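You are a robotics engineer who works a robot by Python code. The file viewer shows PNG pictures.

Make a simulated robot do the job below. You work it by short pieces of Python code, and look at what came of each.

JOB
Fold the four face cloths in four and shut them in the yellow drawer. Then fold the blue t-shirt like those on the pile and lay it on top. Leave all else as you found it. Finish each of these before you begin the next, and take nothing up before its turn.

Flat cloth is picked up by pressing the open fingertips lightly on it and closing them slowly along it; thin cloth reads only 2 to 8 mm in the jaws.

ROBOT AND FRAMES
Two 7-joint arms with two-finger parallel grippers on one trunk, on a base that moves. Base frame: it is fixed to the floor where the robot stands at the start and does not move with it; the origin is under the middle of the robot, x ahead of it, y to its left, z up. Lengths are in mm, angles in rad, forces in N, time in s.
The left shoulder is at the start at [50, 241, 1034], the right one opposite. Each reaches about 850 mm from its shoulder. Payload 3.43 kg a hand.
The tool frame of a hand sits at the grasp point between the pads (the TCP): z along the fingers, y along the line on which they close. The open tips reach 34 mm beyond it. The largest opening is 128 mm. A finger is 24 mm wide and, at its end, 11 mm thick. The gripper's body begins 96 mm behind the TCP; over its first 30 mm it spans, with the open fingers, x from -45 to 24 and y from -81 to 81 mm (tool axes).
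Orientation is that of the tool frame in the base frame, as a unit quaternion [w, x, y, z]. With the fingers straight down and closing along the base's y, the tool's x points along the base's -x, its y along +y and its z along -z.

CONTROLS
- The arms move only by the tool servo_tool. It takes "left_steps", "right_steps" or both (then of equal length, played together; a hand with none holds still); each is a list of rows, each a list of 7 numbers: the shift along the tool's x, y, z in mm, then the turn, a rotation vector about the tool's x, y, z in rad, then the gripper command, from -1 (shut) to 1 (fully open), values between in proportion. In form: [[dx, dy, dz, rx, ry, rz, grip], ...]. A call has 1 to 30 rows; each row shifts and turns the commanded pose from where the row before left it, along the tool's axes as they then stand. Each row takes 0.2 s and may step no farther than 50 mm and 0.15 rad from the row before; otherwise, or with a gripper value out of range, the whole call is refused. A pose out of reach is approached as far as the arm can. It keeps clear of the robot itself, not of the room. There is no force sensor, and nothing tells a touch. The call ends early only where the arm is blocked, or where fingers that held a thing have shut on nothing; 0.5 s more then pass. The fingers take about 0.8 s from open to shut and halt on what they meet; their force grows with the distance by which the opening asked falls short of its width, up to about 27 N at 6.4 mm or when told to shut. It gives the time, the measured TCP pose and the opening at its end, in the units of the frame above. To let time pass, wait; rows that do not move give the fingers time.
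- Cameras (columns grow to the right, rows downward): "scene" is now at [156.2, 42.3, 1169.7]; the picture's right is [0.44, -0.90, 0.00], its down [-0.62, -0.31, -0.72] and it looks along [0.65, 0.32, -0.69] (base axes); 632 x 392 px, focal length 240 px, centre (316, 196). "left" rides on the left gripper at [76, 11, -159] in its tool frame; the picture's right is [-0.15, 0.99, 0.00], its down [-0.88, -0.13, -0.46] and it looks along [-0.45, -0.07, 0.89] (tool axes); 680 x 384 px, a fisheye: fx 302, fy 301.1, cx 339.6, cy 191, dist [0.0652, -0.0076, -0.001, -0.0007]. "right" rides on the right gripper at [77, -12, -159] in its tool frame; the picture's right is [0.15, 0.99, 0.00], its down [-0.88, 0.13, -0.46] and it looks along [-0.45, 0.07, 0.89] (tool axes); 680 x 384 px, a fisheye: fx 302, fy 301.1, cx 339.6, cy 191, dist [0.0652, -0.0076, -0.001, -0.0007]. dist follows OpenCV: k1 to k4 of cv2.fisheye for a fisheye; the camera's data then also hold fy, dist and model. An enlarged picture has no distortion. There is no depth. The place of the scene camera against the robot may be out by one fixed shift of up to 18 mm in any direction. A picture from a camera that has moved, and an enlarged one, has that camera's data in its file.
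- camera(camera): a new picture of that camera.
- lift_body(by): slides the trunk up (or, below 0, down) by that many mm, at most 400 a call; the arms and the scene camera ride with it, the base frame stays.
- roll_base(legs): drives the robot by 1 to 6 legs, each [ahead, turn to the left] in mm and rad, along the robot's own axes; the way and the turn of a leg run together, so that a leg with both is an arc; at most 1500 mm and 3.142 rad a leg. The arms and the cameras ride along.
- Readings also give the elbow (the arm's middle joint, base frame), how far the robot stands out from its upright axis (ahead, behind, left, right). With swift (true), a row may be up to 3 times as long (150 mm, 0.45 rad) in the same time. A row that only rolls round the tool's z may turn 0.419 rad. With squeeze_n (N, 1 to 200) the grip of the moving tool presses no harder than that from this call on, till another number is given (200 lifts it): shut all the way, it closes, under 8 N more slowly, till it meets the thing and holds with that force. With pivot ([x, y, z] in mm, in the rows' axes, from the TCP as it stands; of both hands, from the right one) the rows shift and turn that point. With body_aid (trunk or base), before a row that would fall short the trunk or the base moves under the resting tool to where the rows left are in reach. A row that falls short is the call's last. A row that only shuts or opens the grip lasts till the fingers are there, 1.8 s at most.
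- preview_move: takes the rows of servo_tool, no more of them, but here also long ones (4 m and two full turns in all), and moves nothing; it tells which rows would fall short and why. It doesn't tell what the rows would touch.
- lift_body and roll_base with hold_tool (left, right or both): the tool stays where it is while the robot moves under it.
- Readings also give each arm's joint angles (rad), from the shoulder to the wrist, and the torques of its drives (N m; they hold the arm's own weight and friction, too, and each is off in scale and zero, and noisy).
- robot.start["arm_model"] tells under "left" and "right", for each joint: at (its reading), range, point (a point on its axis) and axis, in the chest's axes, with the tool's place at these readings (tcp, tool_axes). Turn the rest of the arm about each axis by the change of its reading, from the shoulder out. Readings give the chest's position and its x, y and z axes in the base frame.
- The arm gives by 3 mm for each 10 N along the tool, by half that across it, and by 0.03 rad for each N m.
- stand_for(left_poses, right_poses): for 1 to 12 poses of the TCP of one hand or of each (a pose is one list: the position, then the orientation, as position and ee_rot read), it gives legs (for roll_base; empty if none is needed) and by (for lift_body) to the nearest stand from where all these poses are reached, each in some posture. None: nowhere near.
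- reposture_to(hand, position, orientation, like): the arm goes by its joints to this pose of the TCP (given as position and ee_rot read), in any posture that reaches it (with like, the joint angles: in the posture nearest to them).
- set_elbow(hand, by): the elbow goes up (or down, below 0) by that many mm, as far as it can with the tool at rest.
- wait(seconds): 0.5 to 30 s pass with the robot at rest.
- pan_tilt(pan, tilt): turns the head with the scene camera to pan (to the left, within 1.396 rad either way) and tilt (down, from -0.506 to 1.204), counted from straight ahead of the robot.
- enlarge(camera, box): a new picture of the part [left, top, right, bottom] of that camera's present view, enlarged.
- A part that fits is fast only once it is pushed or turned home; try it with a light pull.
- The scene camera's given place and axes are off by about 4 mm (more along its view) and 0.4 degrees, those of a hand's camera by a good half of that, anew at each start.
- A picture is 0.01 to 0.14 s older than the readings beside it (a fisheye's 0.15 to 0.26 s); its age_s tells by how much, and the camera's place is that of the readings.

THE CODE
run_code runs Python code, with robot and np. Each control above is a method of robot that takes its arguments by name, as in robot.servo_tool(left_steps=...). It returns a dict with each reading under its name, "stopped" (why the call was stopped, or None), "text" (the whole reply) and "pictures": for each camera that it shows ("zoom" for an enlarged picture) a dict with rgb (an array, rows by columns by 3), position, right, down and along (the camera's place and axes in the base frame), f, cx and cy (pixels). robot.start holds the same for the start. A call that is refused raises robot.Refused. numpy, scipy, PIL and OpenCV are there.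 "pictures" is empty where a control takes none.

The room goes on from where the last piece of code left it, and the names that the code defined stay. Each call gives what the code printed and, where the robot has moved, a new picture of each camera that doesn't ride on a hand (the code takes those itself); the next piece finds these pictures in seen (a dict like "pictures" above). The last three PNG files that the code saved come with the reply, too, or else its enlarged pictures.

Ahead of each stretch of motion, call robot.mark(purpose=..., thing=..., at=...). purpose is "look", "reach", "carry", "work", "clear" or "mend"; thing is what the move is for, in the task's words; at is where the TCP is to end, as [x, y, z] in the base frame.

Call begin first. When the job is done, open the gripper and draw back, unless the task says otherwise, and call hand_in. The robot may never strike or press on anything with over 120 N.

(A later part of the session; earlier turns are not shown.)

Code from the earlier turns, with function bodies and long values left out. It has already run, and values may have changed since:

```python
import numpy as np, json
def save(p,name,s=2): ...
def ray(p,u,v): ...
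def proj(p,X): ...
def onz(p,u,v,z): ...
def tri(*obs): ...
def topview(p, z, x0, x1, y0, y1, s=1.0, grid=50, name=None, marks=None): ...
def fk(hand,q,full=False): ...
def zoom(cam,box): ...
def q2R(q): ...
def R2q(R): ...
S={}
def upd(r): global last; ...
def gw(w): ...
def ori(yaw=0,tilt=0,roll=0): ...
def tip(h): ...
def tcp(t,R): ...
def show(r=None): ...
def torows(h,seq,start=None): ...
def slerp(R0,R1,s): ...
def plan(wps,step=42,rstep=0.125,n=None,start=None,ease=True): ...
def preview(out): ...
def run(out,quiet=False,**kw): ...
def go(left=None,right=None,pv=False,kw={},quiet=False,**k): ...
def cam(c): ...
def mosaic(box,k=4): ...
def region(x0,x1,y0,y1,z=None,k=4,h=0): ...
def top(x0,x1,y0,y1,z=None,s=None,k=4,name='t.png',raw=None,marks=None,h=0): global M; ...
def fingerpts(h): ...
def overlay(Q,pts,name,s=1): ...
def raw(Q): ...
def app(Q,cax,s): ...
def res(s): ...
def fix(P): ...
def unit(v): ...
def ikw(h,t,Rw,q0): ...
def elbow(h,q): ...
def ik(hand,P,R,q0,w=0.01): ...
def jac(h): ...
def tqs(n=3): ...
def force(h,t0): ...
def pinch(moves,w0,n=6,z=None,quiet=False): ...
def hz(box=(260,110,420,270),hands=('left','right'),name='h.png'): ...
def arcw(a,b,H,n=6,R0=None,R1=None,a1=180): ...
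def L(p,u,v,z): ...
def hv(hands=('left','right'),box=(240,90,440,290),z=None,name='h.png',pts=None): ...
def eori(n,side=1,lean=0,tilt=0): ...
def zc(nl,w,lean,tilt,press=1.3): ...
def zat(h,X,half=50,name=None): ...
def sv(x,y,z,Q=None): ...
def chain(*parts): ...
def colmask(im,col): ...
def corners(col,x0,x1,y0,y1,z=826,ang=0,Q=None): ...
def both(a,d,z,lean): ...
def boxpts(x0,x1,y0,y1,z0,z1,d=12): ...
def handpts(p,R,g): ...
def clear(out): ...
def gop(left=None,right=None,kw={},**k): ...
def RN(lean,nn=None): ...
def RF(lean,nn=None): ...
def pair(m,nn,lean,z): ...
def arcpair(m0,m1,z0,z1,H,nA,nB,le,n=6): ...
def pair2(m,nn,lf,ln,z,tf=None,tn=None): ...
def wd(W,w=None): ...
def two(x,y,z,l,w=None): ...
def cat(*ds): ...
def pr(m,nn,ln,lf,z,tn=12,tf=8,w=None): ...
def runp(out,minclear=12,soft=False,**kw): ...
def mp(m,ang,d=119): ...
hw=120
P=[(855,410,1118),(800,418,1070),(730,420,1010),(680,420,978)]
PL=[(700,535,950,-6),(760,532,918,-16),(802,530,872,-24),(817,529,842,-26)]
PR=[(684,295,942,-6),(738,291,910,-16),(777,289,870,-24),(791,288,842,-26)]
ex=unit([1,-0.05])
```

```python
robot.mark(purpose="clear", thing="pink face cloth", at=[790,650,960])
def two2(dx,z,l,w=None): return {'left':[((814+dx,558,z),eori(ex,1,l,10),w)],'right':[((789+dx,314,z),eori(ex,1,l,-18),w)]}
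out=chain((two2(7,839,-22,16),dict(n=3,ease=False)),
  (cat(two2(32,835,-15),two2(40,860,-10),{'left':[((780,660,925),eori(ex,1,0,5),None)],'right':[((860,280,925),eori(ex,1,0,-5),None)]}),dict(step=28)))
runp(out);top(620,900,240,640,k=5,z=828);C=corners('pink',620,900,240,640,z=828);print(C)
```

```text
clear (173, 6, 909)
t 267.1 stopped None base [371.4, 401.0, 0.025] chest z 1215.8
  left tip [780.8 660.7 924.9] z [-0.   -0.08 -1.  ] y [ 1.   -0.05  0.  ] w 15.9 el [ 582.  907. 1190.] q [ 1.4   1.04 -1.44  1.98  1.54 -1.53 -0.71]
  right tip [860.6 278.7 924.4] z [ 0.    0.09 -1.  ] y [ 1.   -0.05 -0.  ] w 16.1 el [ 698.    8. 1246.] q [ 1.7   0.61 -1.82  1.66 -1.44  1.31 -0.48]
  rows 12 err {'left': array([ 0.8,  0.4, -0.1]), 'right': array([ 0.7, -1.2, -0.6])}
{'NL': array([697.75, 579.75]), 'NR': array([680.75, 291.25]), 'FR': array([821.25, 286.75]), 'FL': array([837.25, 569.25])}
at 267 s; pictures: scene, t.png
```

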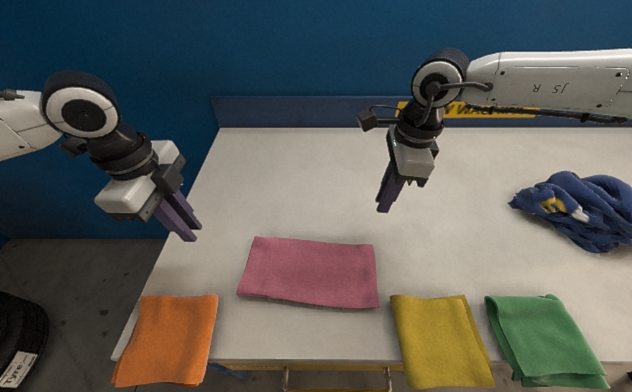

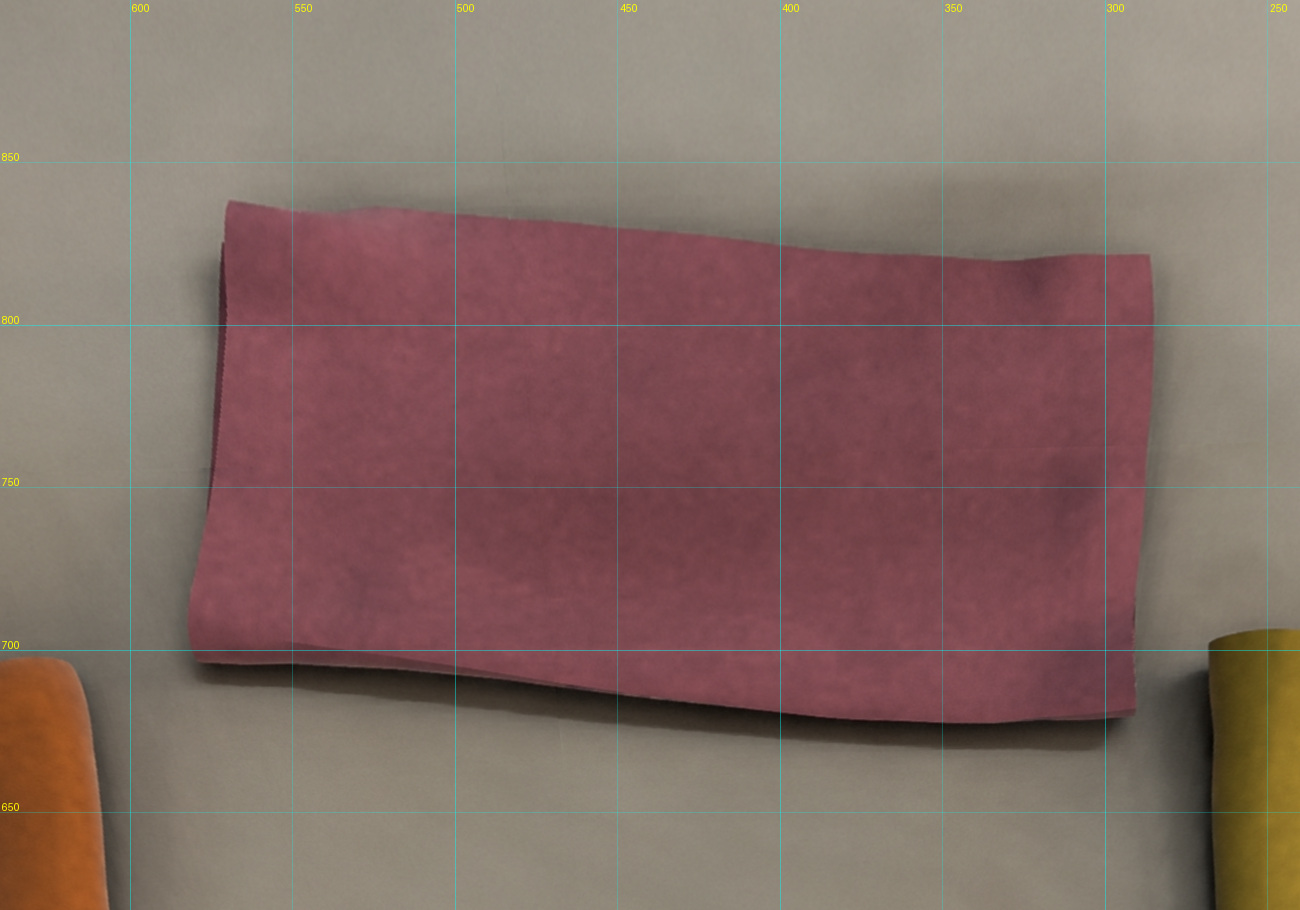

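```python
half=45.5;ny=unit([-0.06,-1]);m0=np.array([764.,574.5])+28*ny
d=pr(m0,ny,0,0,875,w=42)
d0={'left':[((720,620,905),slerp(S['left']['R'],d['left'][0][1],.75),42)],'right':[((850,450,905),slerp(S['right']['R'],d['right'][0][1],.75),42)]}
robot.mark(purpose="reach", thing="pink face cloth", at=[717,549,862])
runp(plan(cat(d0,d,pr(m0,ny,0,0,848))));hv(z=828,box=(220,70,460,310))
```

```text
clear (32, 13, 971)
t 270.8 stopped None base [371.4, 401.0, 0.025] chest z 1215.3
  left tip [716.4 550.2 848.9] z [ 0.2  -0.01 -0.98] y [0.06 1.   0.  ] w 42.8 el [ 627.  853. 1119.] q [ 1.15  0.77 -1.55  2.32  0.96 -1.55  1.45]
  right tip [806.8 544.2 847.9] z [-0.14  0.01 -0.99] y [-0.06 -1.    0.  ] w 43.2 el [ 716.  281. 1190.] q [ 1.5  -0.3  -1.88  0.86 -1.29  1.36  1.22]
  rows 16 err {'left': array([-0.4,  0.9,  0.1]), 'right': array([-0.9,  0.4, -0.1])}
at 271 s; pictures: scene, h.png
```

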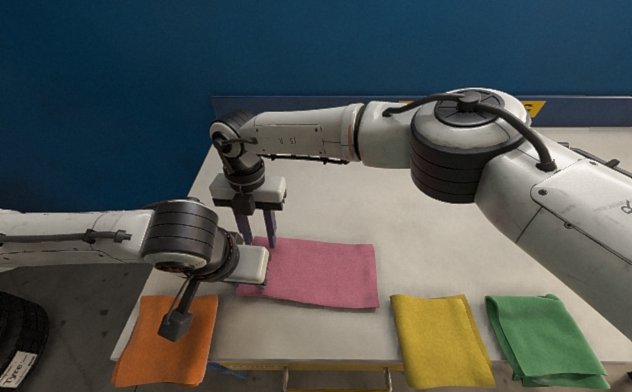

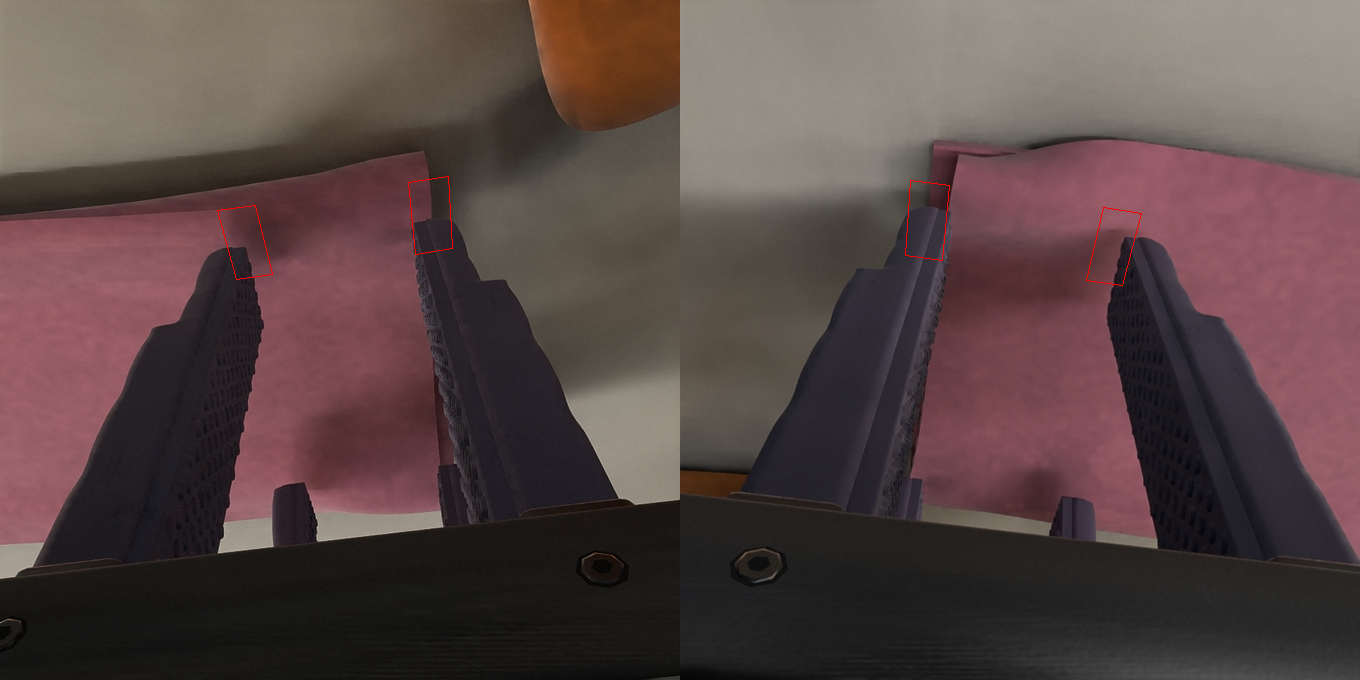

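```python
d=pr(m0+1.5*ny,ny,0,0,827.5,w=42);d['right'][0][0][:2]+=4*ny
runp(plan(d,step=10))
robot.mark(purpose="work", thing="pink face cloth", at=[705,330,885])
pinch({'left':np.r_[11*ny,0],'right':np.r_[11*ny,0]},42,n=6)
m1=(tip('left')+tip('right'))[:2]/2
runp(plan(pr(m1+8*ny,ny,-1,-2,855),step=18))
hv(box=(240,90,440,290));top(620,900,240,640,k=4,z=828);C=corners('pink',620,900,240,420,z=828);print(C)
```

```text
clear (33, 0, 950)
t 272.0 stopped None base [371.4, 401.0, 0.025] chest z 1215.3
  left tip [718.  547.  829.9] z [ 0.21 -0.02 -0.98] y [ 0.06  1.   -0.01] w 38.7 el [ 625.   850.  1109.1] q [ 1.11  0.76 -1.57  2.29  0.89 -1.52  1.46]
  right tip [808.3 538.1 828.7] z [-0.14  0.01 -0.99] y [-0.06 -1.   -0.01] w 41.9 el [ 717.  276. 1179.] q [ 1.47 -0.29 -1.9   0.86 -1.31  1.32  1.2 ]
  rows 3 err {'left': array([ 1. , -0.6,  1.5]), 'right': array([ 0.9, -0.5,  1.2])}
t 278.9 stopped None base [371.4, 401.0, 0.025] chest z 1214.9
  left tip [716.7 536.  829.8] z [ 0.21 -0.01 -0.98] y [ 0.06  1.   -0.  ] w 4.3 el [ 634.  839. 1107.] q [ 1.12  0.72 -1.59  2.28  0.89 -1.53  1.49]
  right tip [807.9 527.2 829. ] z [-0.14  0.01 -0.99] y [-0.05 -1.   -0.  ] w 6.2 el [ 722.  265. 1186.] q [ 1.5  -0.25 -1.93  0.93 -1.28  1.3   1.21]
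  rows 8 err {'left': array([-0.6, -0.1, -0.1]), 'right': array([0.3, 0.2, 0.3])}
clear (33, 1, 964)
t 279.9 stopped None base [371.4, 401.0, 0.025] chest z 1214.9
  left tip [716.5 526.7 855.2] z [ 0.21  0.01 -0.98] y [0.06 1.   0.02] w 4.2 el [ 649.  826. 1115.] q [ 1.17  0.66 -1.55  2.29  0.98 -1.62  1.52]
  right tip [806.4 521.  853.5] z [-0.13  0.04 -0.99] y [-0.06 -1.   -0.03] w 4.4 el [ 729.  246. 1204.] q [ 1.56 -0.18 -1.9   1.05 -1.27  1.29  1.26]
  rows 2 err {'left': array([ 0.2,  0.3, -0.6]), 'right': array([-1. ,  0.4, -1.4])}
{'NL': array([679.75, 419.75]), 'NR': array([676.25, 299.25]), 'FR': array([816.25, 288.75]), 'FL': array([826.25, 419.75])}
at 280 s; pictures: scene, h.png, t.png
```

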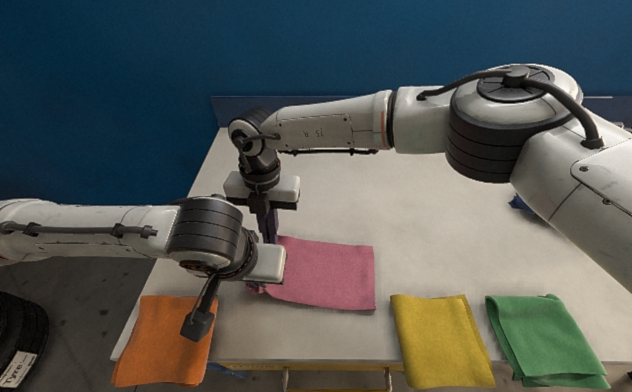

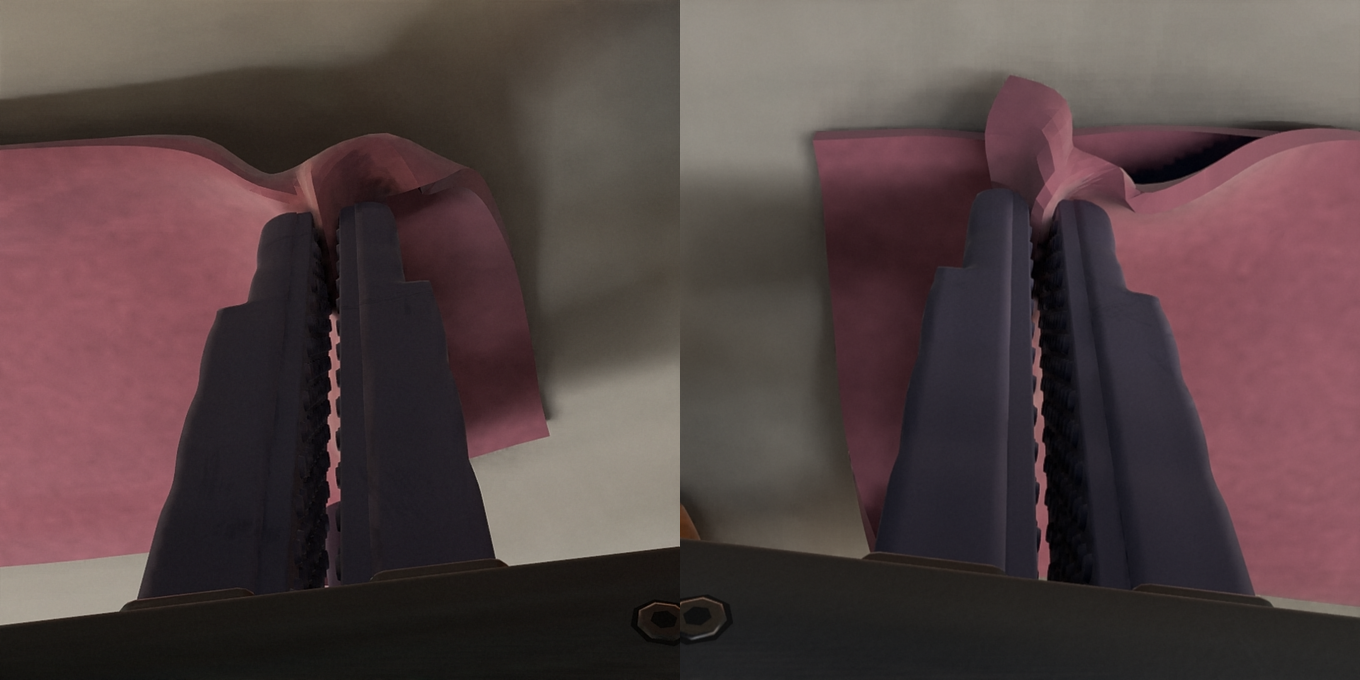

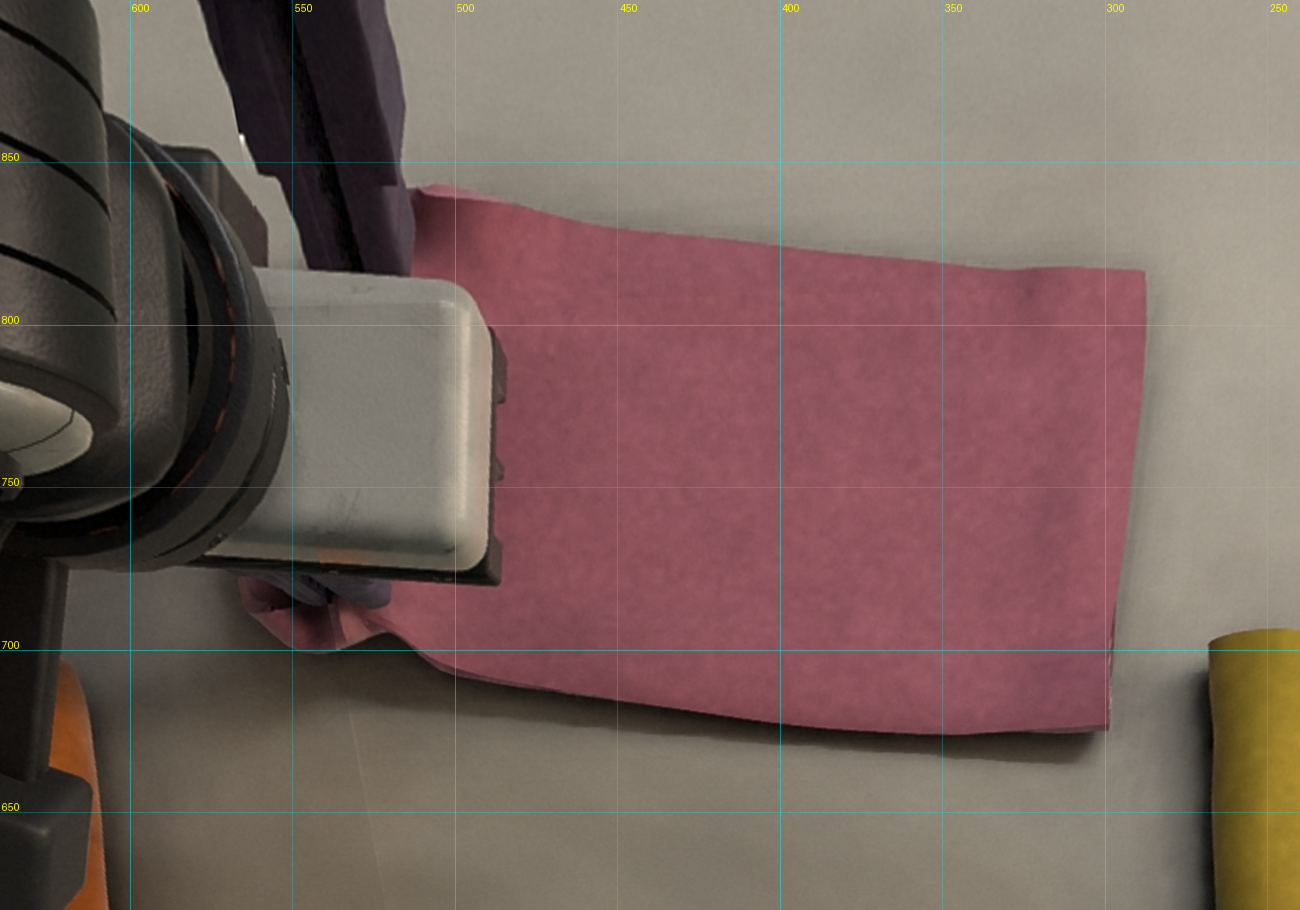

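```python
robot.mark(purpose="mend", thing="pink face cloth", at=[718,545,862])
runp(plan(pr(m1+3*ny,ny,0,0,831),step=14),quiet=True)
runp(plan(pr(m1-15*ny,ny,0,0,833,w=42),n=4,ease=False))
hv(box=(240,90,440,290),z=825)
```

```text
clear (32, 0, 954)
clear (33, 0, 954)
t 281.8 stopped None base [371.4, 401.0, 0.025] chest z 1214.9
  left tip [718.7 549.2 834.5] z [ 0.21 -0.01 -0.98] y [0.06 1.   0.  ] w 42.1 el [ 626.  850. 1112.] q [ 1.12  0.76 -1.57  2.3   0.92 -1.53  1.46]
  right tip [809.2 543.7 833.1] z [-0.14  0.01 -0.99] y [-0.06 -1.   -0.  ] w 42.4 el [ 714.  284. 1184.] q [ 1.48 -0.31 -1.92  0.83 -1.27  1.33  1.18]
  rows 4 err {'left': array([ 1. , -0.1,  0.7]), 'right': array([ 0.7, -0.2,  0.1])}
at 282 s; pictures: scene, h.png
```

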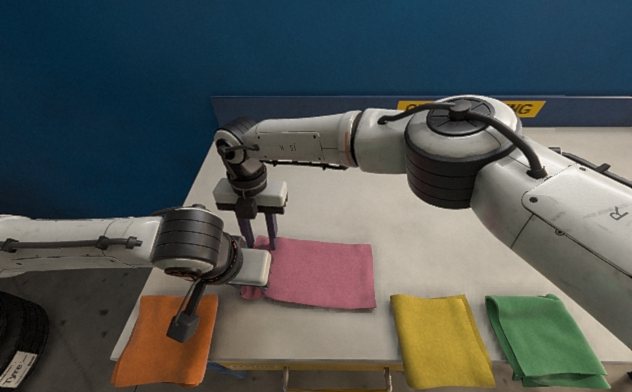

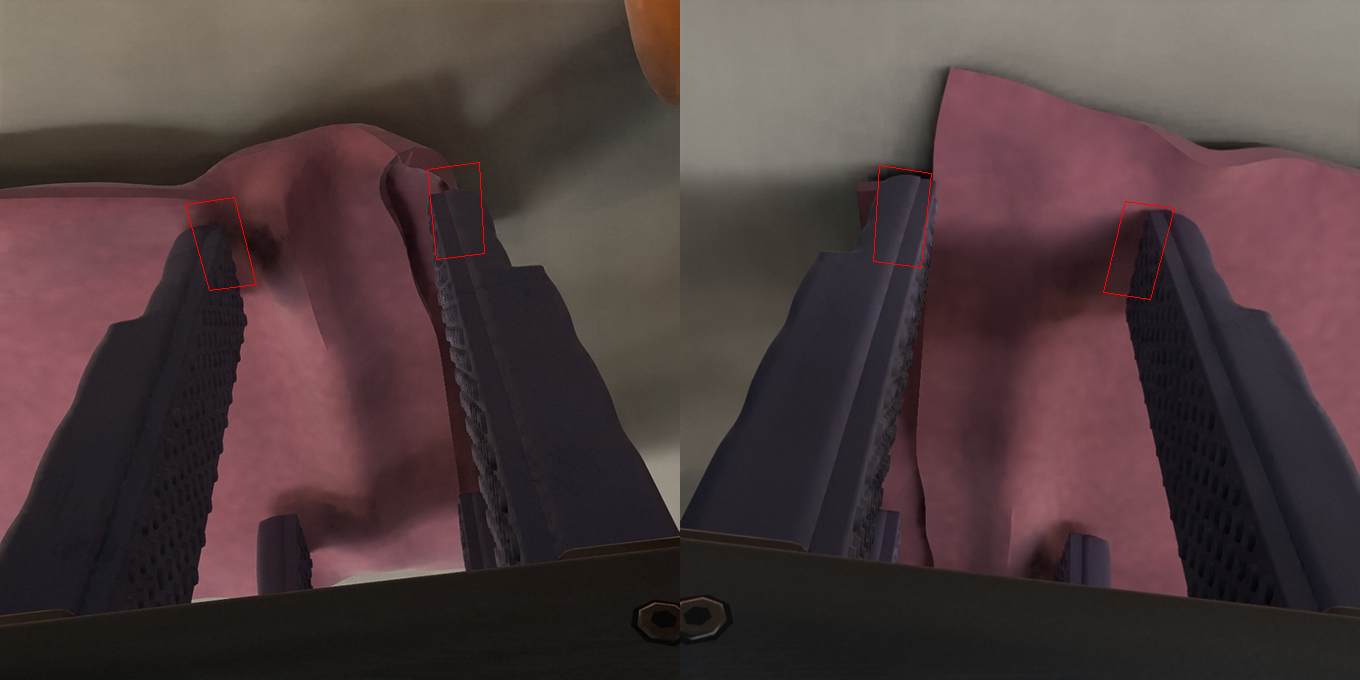

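```python
d=pr(m1-13*ny,ny,4,4,826.8,w=42);d['right'][0][0][0]-=3;d['left'][0][0][:2]+=1*ny
runp(plan(d,n=2))
robot.mark(purpose="work", thing="pink face cloth", at=[705,330,885])
pinch({'left':np.r_[13*ny,0],'right':np.r_[13*ny,0]},42,n=6)
m1=(tip('left')+tip('right'))[:2]/2;half=np.linalg.norm((tip('left')-tip('right'))[:2])/2
runp(plan(pr(m1+8*ny,ny,1,0,855),step=18))
hv(box=(240,90,440,290));top(620,900,240,640,k=4,z=828);C=corners('pink',620,900,240,420,z=828);print(C)
```

```text
NOT RUN: right hand would fall short: row 1, 2 (row 1: the arm would meet the robot's body; short by 4.0 mm and 0.035 rad; no clear posture reaches the last pose from here; it does with the base 100.0 mm ahead and 0.0 to the left and the trunk moved by -300.0; it does with the tool turned by [0.262, -0.017, -0.035] rad about the base axes; with body_aid the robot looks for a place from which the rows are in reach) clear (30, 1, 944)
Traceback (most recent call last):
  File "code94", line 3, in <module>
    runp(plan(d,n=2))
    ~~~~^^^^^^^^^^^^^
  File "code85", line 7, in runp
    raise RuntimeError('not run')
RuntimeError: not run
at 282 s; pictures: scene
```

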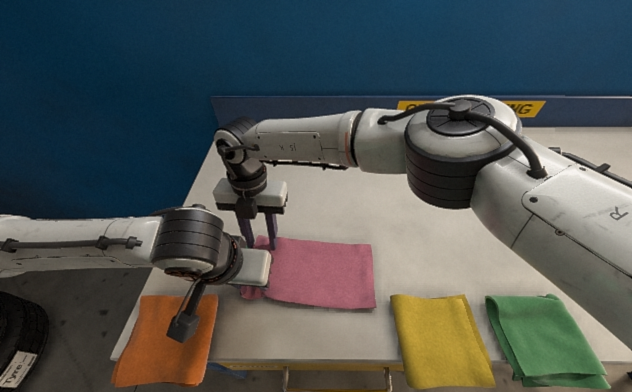

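```python
for tf,lf in((3,4),(0,4),(0,3),(-2,3)):
    d=pr(m1-13*ny,ny,4,lf,826.0,17,tf,w=42);d['right'][0][0][0]-=3;d['left'][0][0][:2]+=1*ny;d['left'][0][0][2]=828.4
    if runp(plan(d,n=3),soft=True):break
else: raise RuntimeError
robot.mark(purpose="work", thing="pink face cloth", at=[705,330,885])
pinch({'left':np.r_[13*ny,0],'right':np.r_[13*ny,0]},42,n=6)
m1=(tip('left')+tip('right'))[:2]/2;half=np.linalg.norm((tip('left')-tip('right'))[:2])/2
runp(plan(pr(m1+8*ny,ny,1,0,855,14,6),step=18))
hv(box=(240,90,440,290));top(620,900,240,640,k=4,z=828);C=corners('pink',620,900,240,420,z=828);print(C)
```

```text
NOT RUN: right hand would fall short: row 2 (row 2: the arm would meet the robot's body; short by 4.0 mm and 0.052 rad; the last pose is in reach with the trunk moved by -50.0 mm; with body_aid the robot looks for a place from which the rows are in reach) clear (31, 2, 940)
clear (23, 2, 940)
t 283.3 stopped None base [371.5, 401.0, 0.025] chest z 1215.0
  left tip [716.7 546.3 829. ] z [ 0.29 -0.08 -0.95] y [ 0.06  1.   -0.07] w 42.1 el [ 605.  867. 1106.] q [ 1.06  0.84 -1.59  2.37  0.75 -1.44  1.49]
  right tip [806.4 542.8 827.2] z [ 0.   -0.06 -1.  ] y [-0.06 -1.    0.06] w 42.4 el [ 708.  279. 1141.] q [ 1.32 -0.3  -1.64  0.96 -1.79  1.5   1.36]
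  rows 3 err {'left': array([-1. ,  0. ,  0.6]), 'right': array([0.7, 0.8, 1.2])}
t 290.2 stopped None base [371.4, 401.0, 0.025] chest z 1216.0
  left tip [715.9 532.7 829. ] z [ 0.29 -0.08 -0.95] y [ 0.06  1.   -0.07] w 10.1 el [ 617.  854. 1103.] q [ 1.07  0.78 -1.61  2.35  0.75 -1.46  1.53]
  right tip [805.1 530.2 828.3] z [ 0.   -0.06 -1.  ] y [-0.06 -1.    0.06] w 8.5 el [ 714.  264. 1141.] q [ 1.32 -0.24 -1.64  1.03 -1.79  1.5   1.38]
  rows 8 err {'left': array([-0. , -0.8,  0. ]), 'right': array([-0.5,  0.4,  1.1])}
clear (28, 0, 958)
t 291.6 stopped None base [371.4, 401.0, 0.025] chest z 1216.0
  left tip [716.  526.7 853.9] z [ 0.24 -0.03 -0.97] y [ 0.06  1.   -0.02] w 9.9 el [ 639.   836.  1112.9] q [ 1.14  0.7  -1.55  2.33  0.92 -1.58  1.52]
  right tip [804.8 519.4 852.6] z [-0.11  0.   -0.99] y [-0.06 -1.    0.01] w 6.4 el [ 723.  241. 1146.] q [ 1.34 -0.16 -1.56  1.06 -1.69  1.53  1.31]
  rows 2 err {'left': array([ 0.5,  0.6, -1.9]), 'right': array([ 0.3, -1.2, -2.4])}
{'NL': array([678.25, 419.75]), 'NR': array([683.25, 296.75]), 'FR': array([823.25, 295.75]), 'FL': array([825.25, 419.75])}
at 292 s; pictures: scene, h.png, t.png
```

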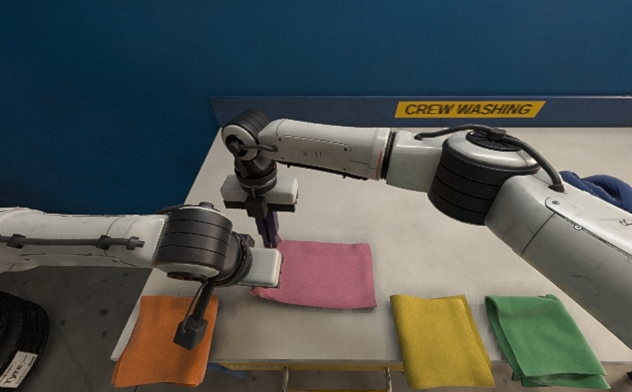

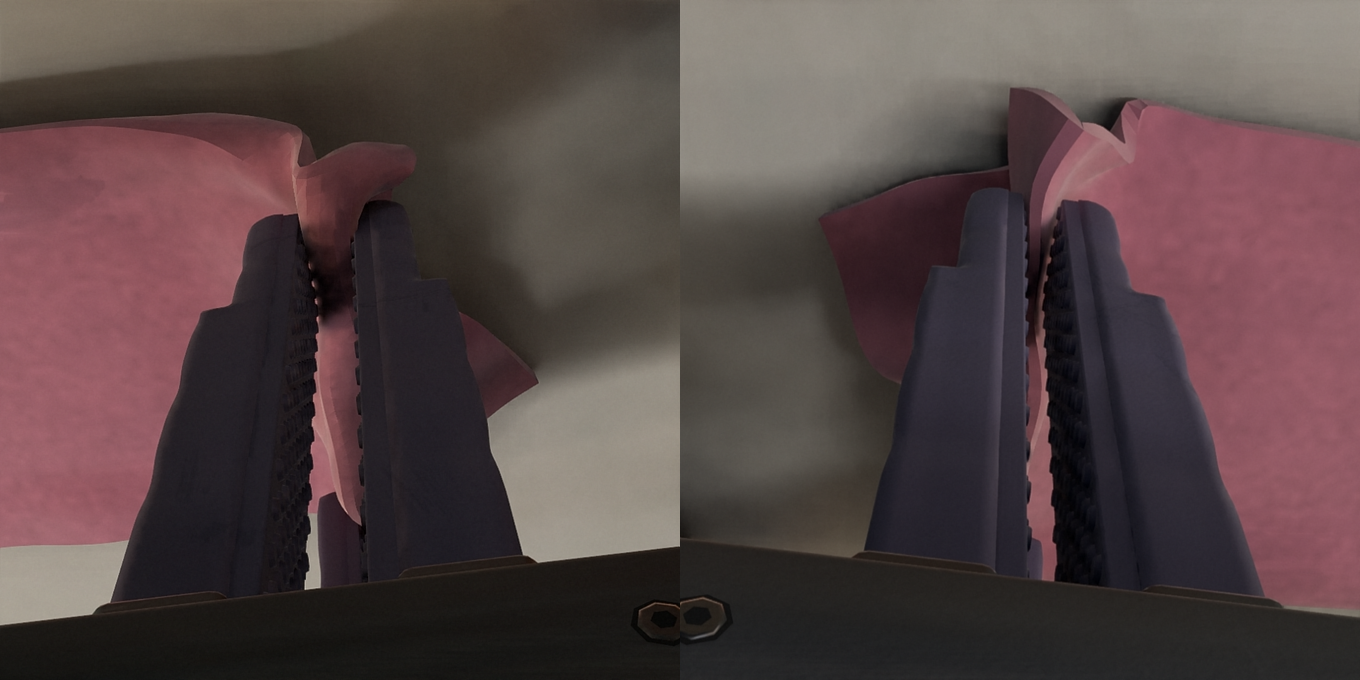

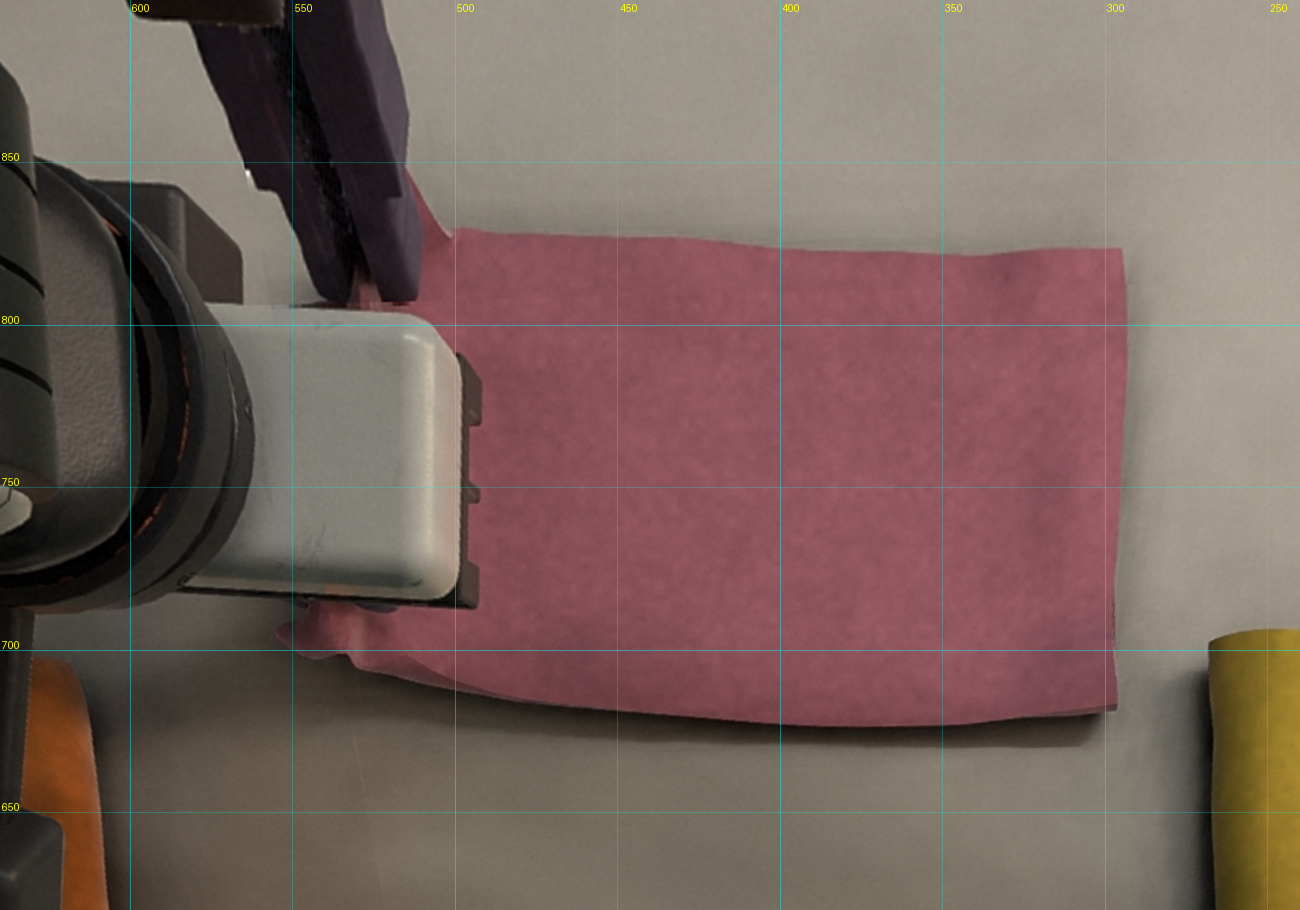

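```python
yc=296+138;ny=unit([-0.04,-1])
ARC=[(-65,65,.2),(-25,86,.4),(20,81,.65),(55,60,.9),(78,36,1)]
for lm in(-24,-20,-16,-12):
    out=plan(cat(*[pr((756-0.04*u,yc-u),ny,lm*s,-45*s,826+h_,14-12*s,6+14*s) for u,h_,s in ARC]),step=25)
    if runp(out,soft=True): hv(box=(180,20,500,340));top(620,900,240,640,k=4,z=832);break
```

```text
clear (32, 0, 884)
t 294.1 stopped None base [371.4, 401.0, 0.025] chest z 1215.3
  left tip [708.3 358.  862.9] z [ 0.05  0.4  -0.92] y [0.04 0.91 0.4 ] w 8.6 el [ 708.  542. 1180.] q [ 1.47 -0.3  -1.82  1.39  1.5  -1.75  1.64]
  right tip [796.3 354.2 861.6] z [-0.31  0.68 -0.66] y [-0.03 -0.71 -0.71] w 6.2 el [ 641.  -10. 1067.] q [ 0.91  0.67 -1.12  1.45 -1.23  1.33  0.48]
  rows 10 err {'left': array([0. , 0.4, 0.2]), 'right': array([-1.3, -0.1, -0.4])}
at 298 s; pictures: scene, h.png, t.png
```

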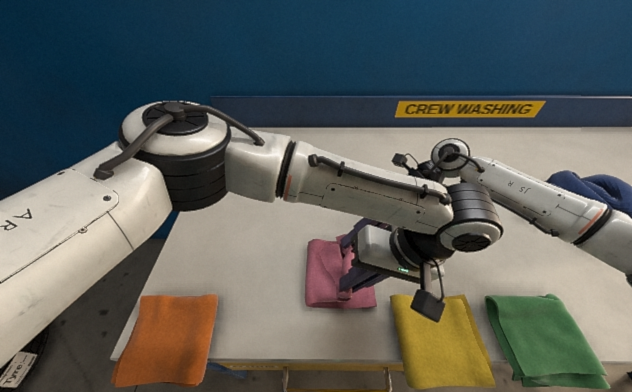

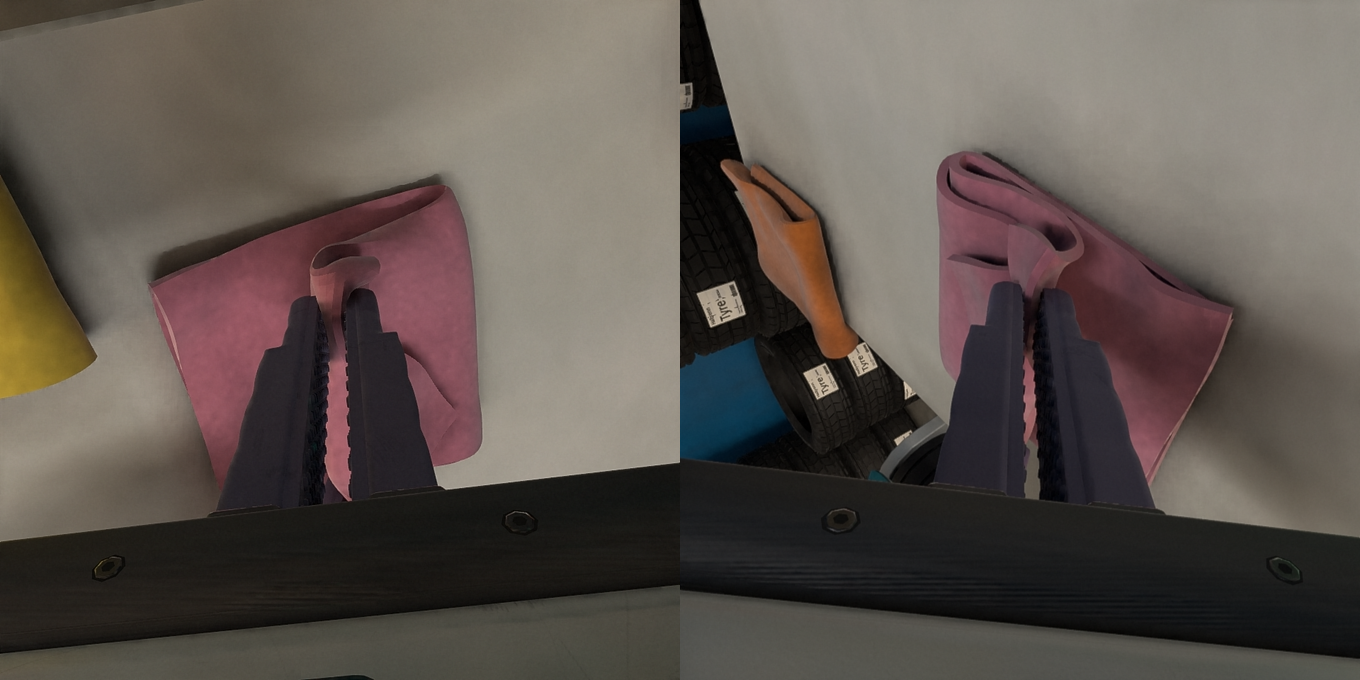

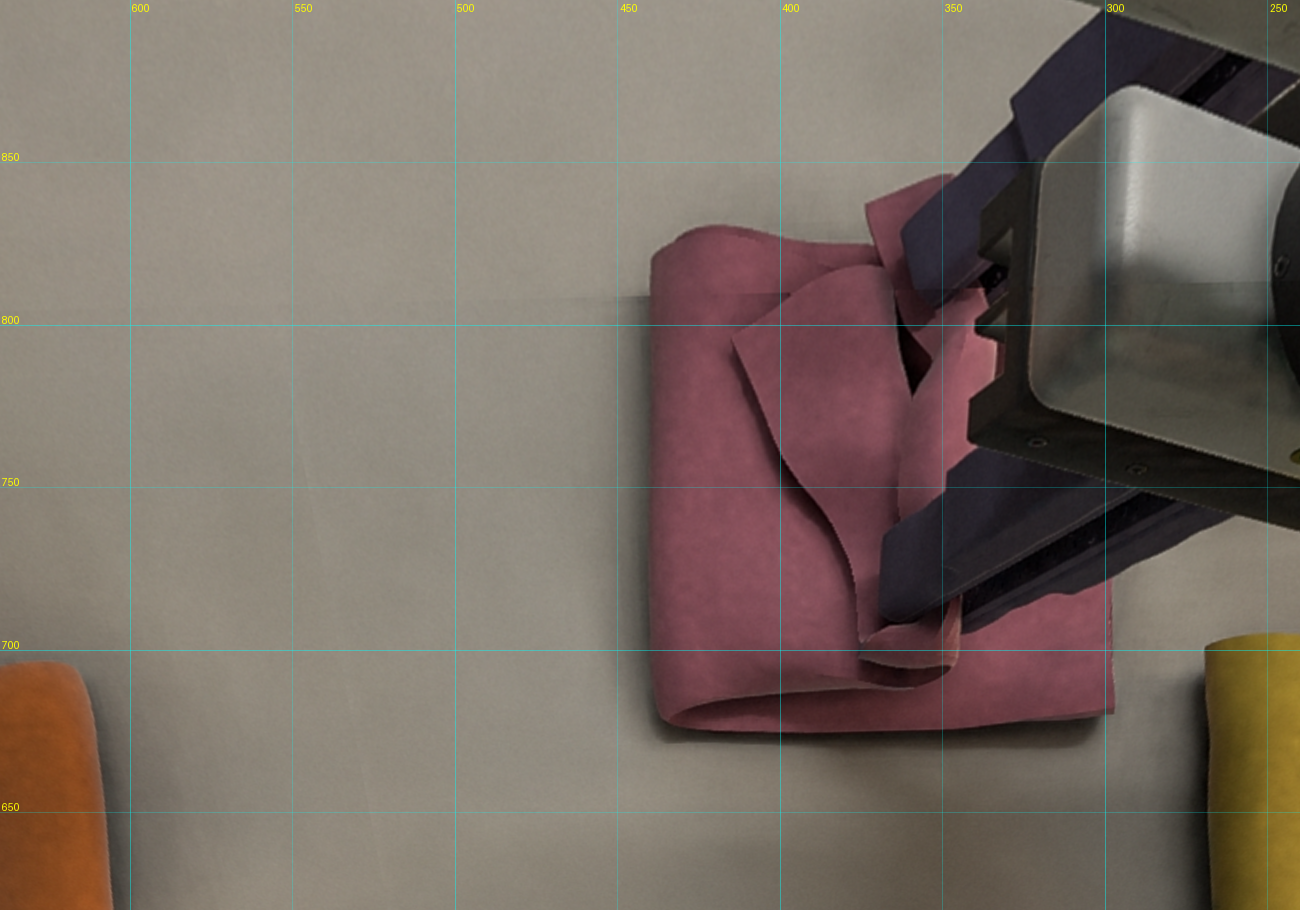

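```python
robot.mark(purpose="work", thing="pink face cloth", at=[706,285,884])
a_=pr((753,338),ny,-19,-42,857,2,20);b_=pr((752,327),ny,-16,-35,853,2,20,22)
c_=cat(pr((751,302),ny,-10,-24,847,2,20),pr((750,282),ny,-5,-18,849,2,20))
c_['left']+=[((700,300,895),eori(ny,-1,0,2),None),((700,520,945),eori(ny,-1,5,2),None)]
c_['right']+=[((810,260,890),None,None),((815,250,925),eori(ny,1,0,8),None)]
runp(chain((a_,dict(n=2,ease=False)),(b_,dict(n=3,ease=False)),(c_,dict(step=24))))
top(620,900,220,500,k=5,z=835,raw='r.png',h=30);hv(('right',),box=(120,20,440,340))
```

```text
clear (37, 7, 885)
t 303.9 stopped None base [371.4, 401.0, 0.025] chest z 1211.3
  left tip [700.3 519.3 946.3] z [ 0.03 -0.08 -1.  ] y [ 0.04  1.   -0.08] w 22.5 el [ 658.  841. 1204.] q [ 1.54  0.72 -1.52  2.28  1.54 -1.52  1.49]
  right tip [815.8 250.3 925.4] z [-0.14  0.01 -0.99] y [-0.04 -1.   -0.  ] w 22.1 el [ 689.    0. 1159.] q [ 1.35  0.64 -1.33  1.7  -1.6   1.76  1.11]
  rows 21 err {'left': array([ 0.2, -0.9,  1.4]), 'right': array([1. , 0.3, 0.3])}
at 304 s; pictures: scene, t.png, r.png, h.png
```

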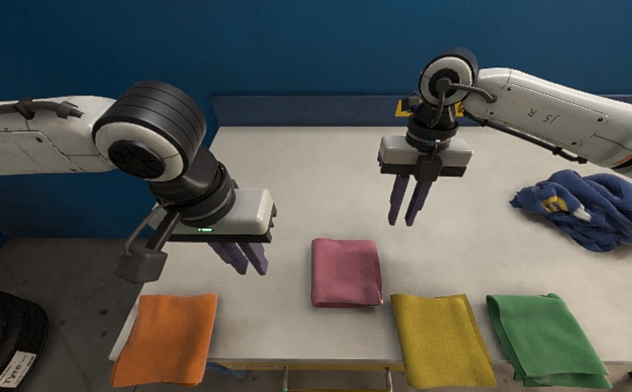

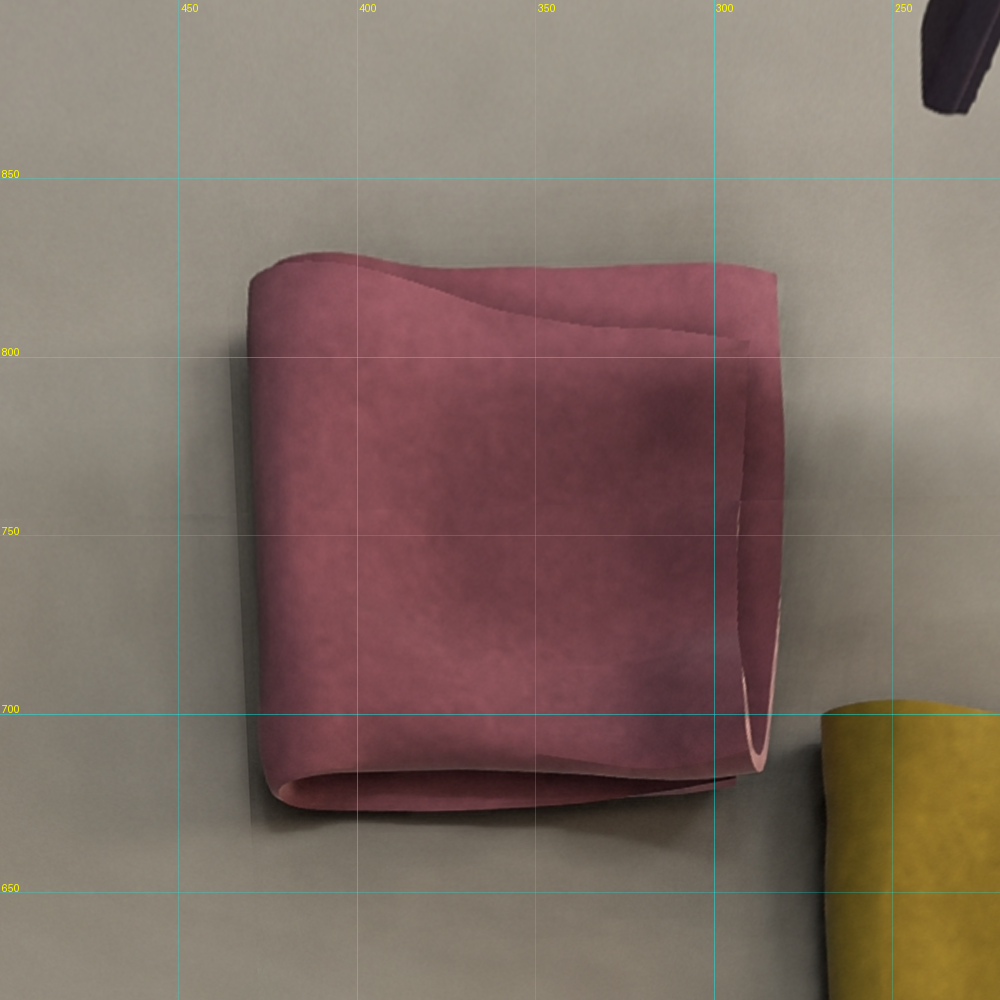

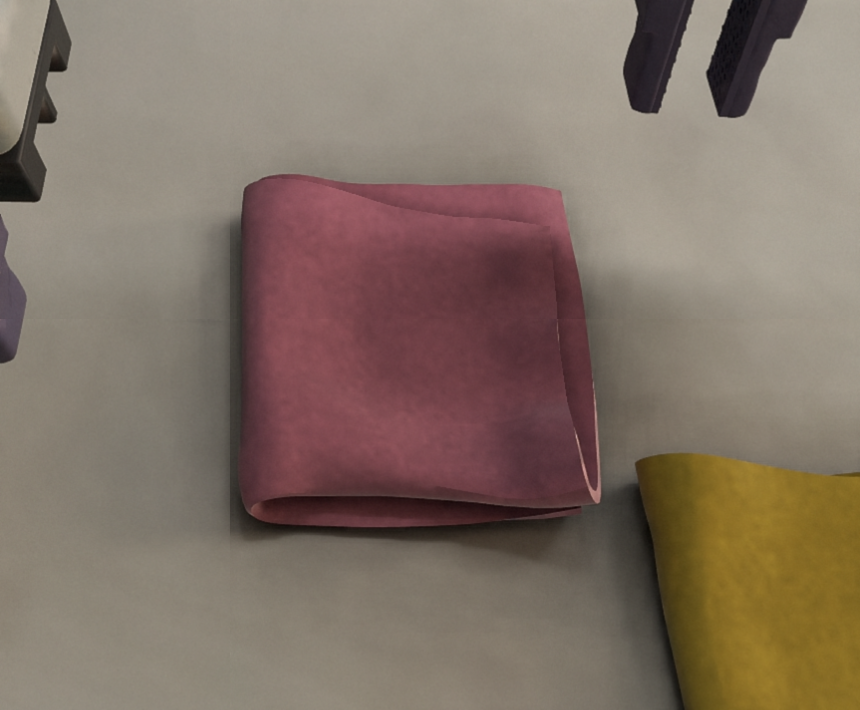

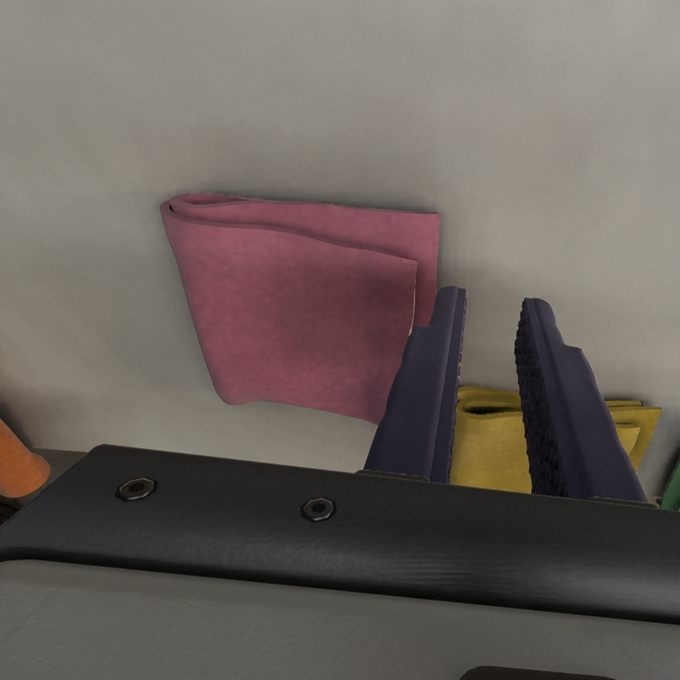

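```python
Rs=eori(unit([0.0,-1]),1,0,8)
a=np.array([745.,358]);b=np.array([628.,395])
robot.mark(purpose="carry", thing="pink face cloth", at=[*b,868])
out=chain(({'right':[((765,330,890),Rs,70),((*a,858),None,None),((*a,833.3),None,None)]},dict(step=32)),
 ({'right':[((*a,833.3),None,None)]},dict(n=1)),
 ({'right':[((*(a+0.25*(b-a)),833.3),None,None)]},dict(step=15)))
runp(out);hv(('right',),box=(150,10,530,380));top(600,880,240,520,k=4,z=835)
```

```text
clear (21, 10, 959)
t 306.5 stopped None base [371.4, 401.0, 0.025] chest z 1218.7
  left tip [699.9 519.6 946. ] z [ 0.03 -0.08 -1.  ] y [ 0.04  1.   -0.08] w 22.5 el [ 658.  841. 1208.] q [ 1.52  0.72 -1.54  2.28  1.52 -1.51  1.49]
  right tip [717.4 366.8 834.7] z [-0.13 -0.   -0.99] y [ 0. -1.  0.] w 69.5 el [ 703.   71. 1103.] q [ 1.16  0.39 -1.5   1.85 -1.83  1.61  1.47]
  rows 11 err {'right': array([ 1.3, -0.4,  1.4])}
at 307 s; pictures: scene, h.png, t.png
```

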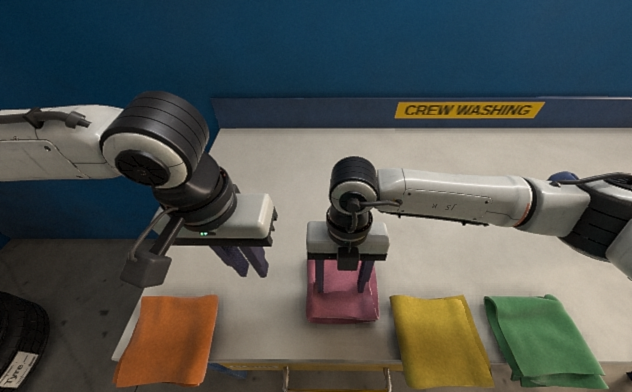

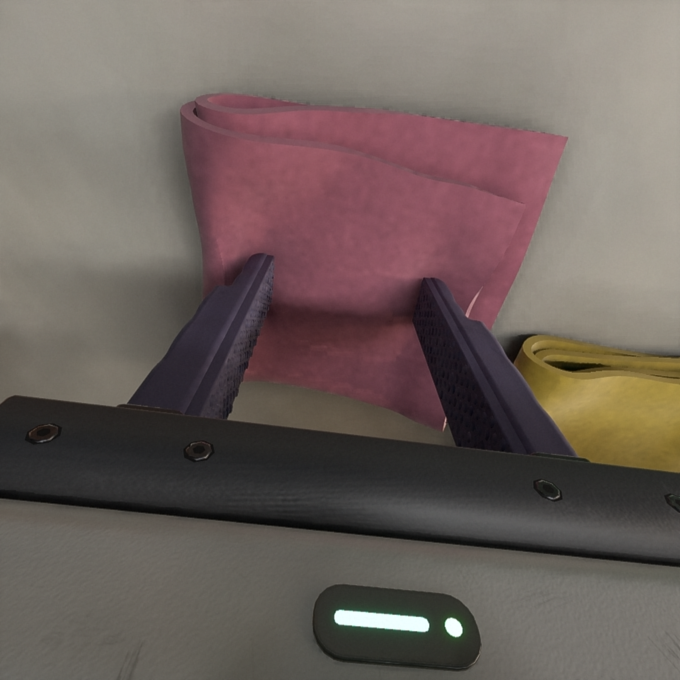

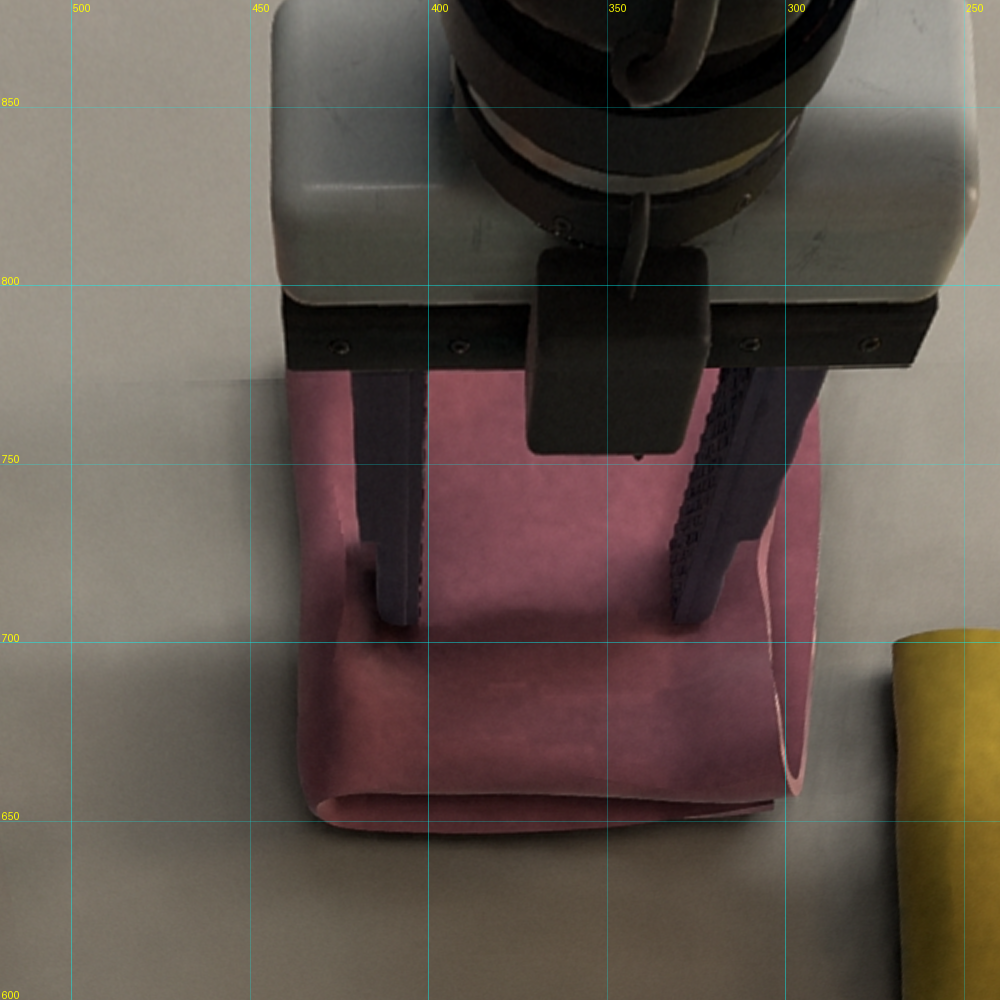

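```python
Rs2=eori(unit([0.02,-1]),1,0,12)
runp(plan({'right':[((672,381,834.6),slerp(Rs,Rs2,.5),None)],'left':[((700,570,946),None,None)]},step=18))
hv(('right',),box=(150,10,530,380));top(560,840,240,520,k=4,z=835)
```

```text
clear (26, 0, 958)
t 307.7 stopped None base [371.4, 401.0, 0.025] chest z 1218.7
  left tip [700.1 570.4 946.2] z [ 0.03 -0.08 -1.  ] y [ 0.04  1.   -0.08] w 22.5 el [ 615.  884. 1207.] q [ 1.51  0.92 -1.52  2.33  1.53 -1.51  1.35]
  right tip [672.4 381.2 834.8] z [-0.17 -0.   -0.99] y [ 0.01 -1.    0.  ] w 69.5 el [ 702.   82. 1093.] q [ 1.13  0.35 -1.51  1.92 -1.82  1.62  1.58]
  rows 4 err {'right': array([0.3, 0.2, 0.2]), 'left': array([0.1, 0.5, 0.2])}
at 308 s; pictures: scene, h.png, t.png
```

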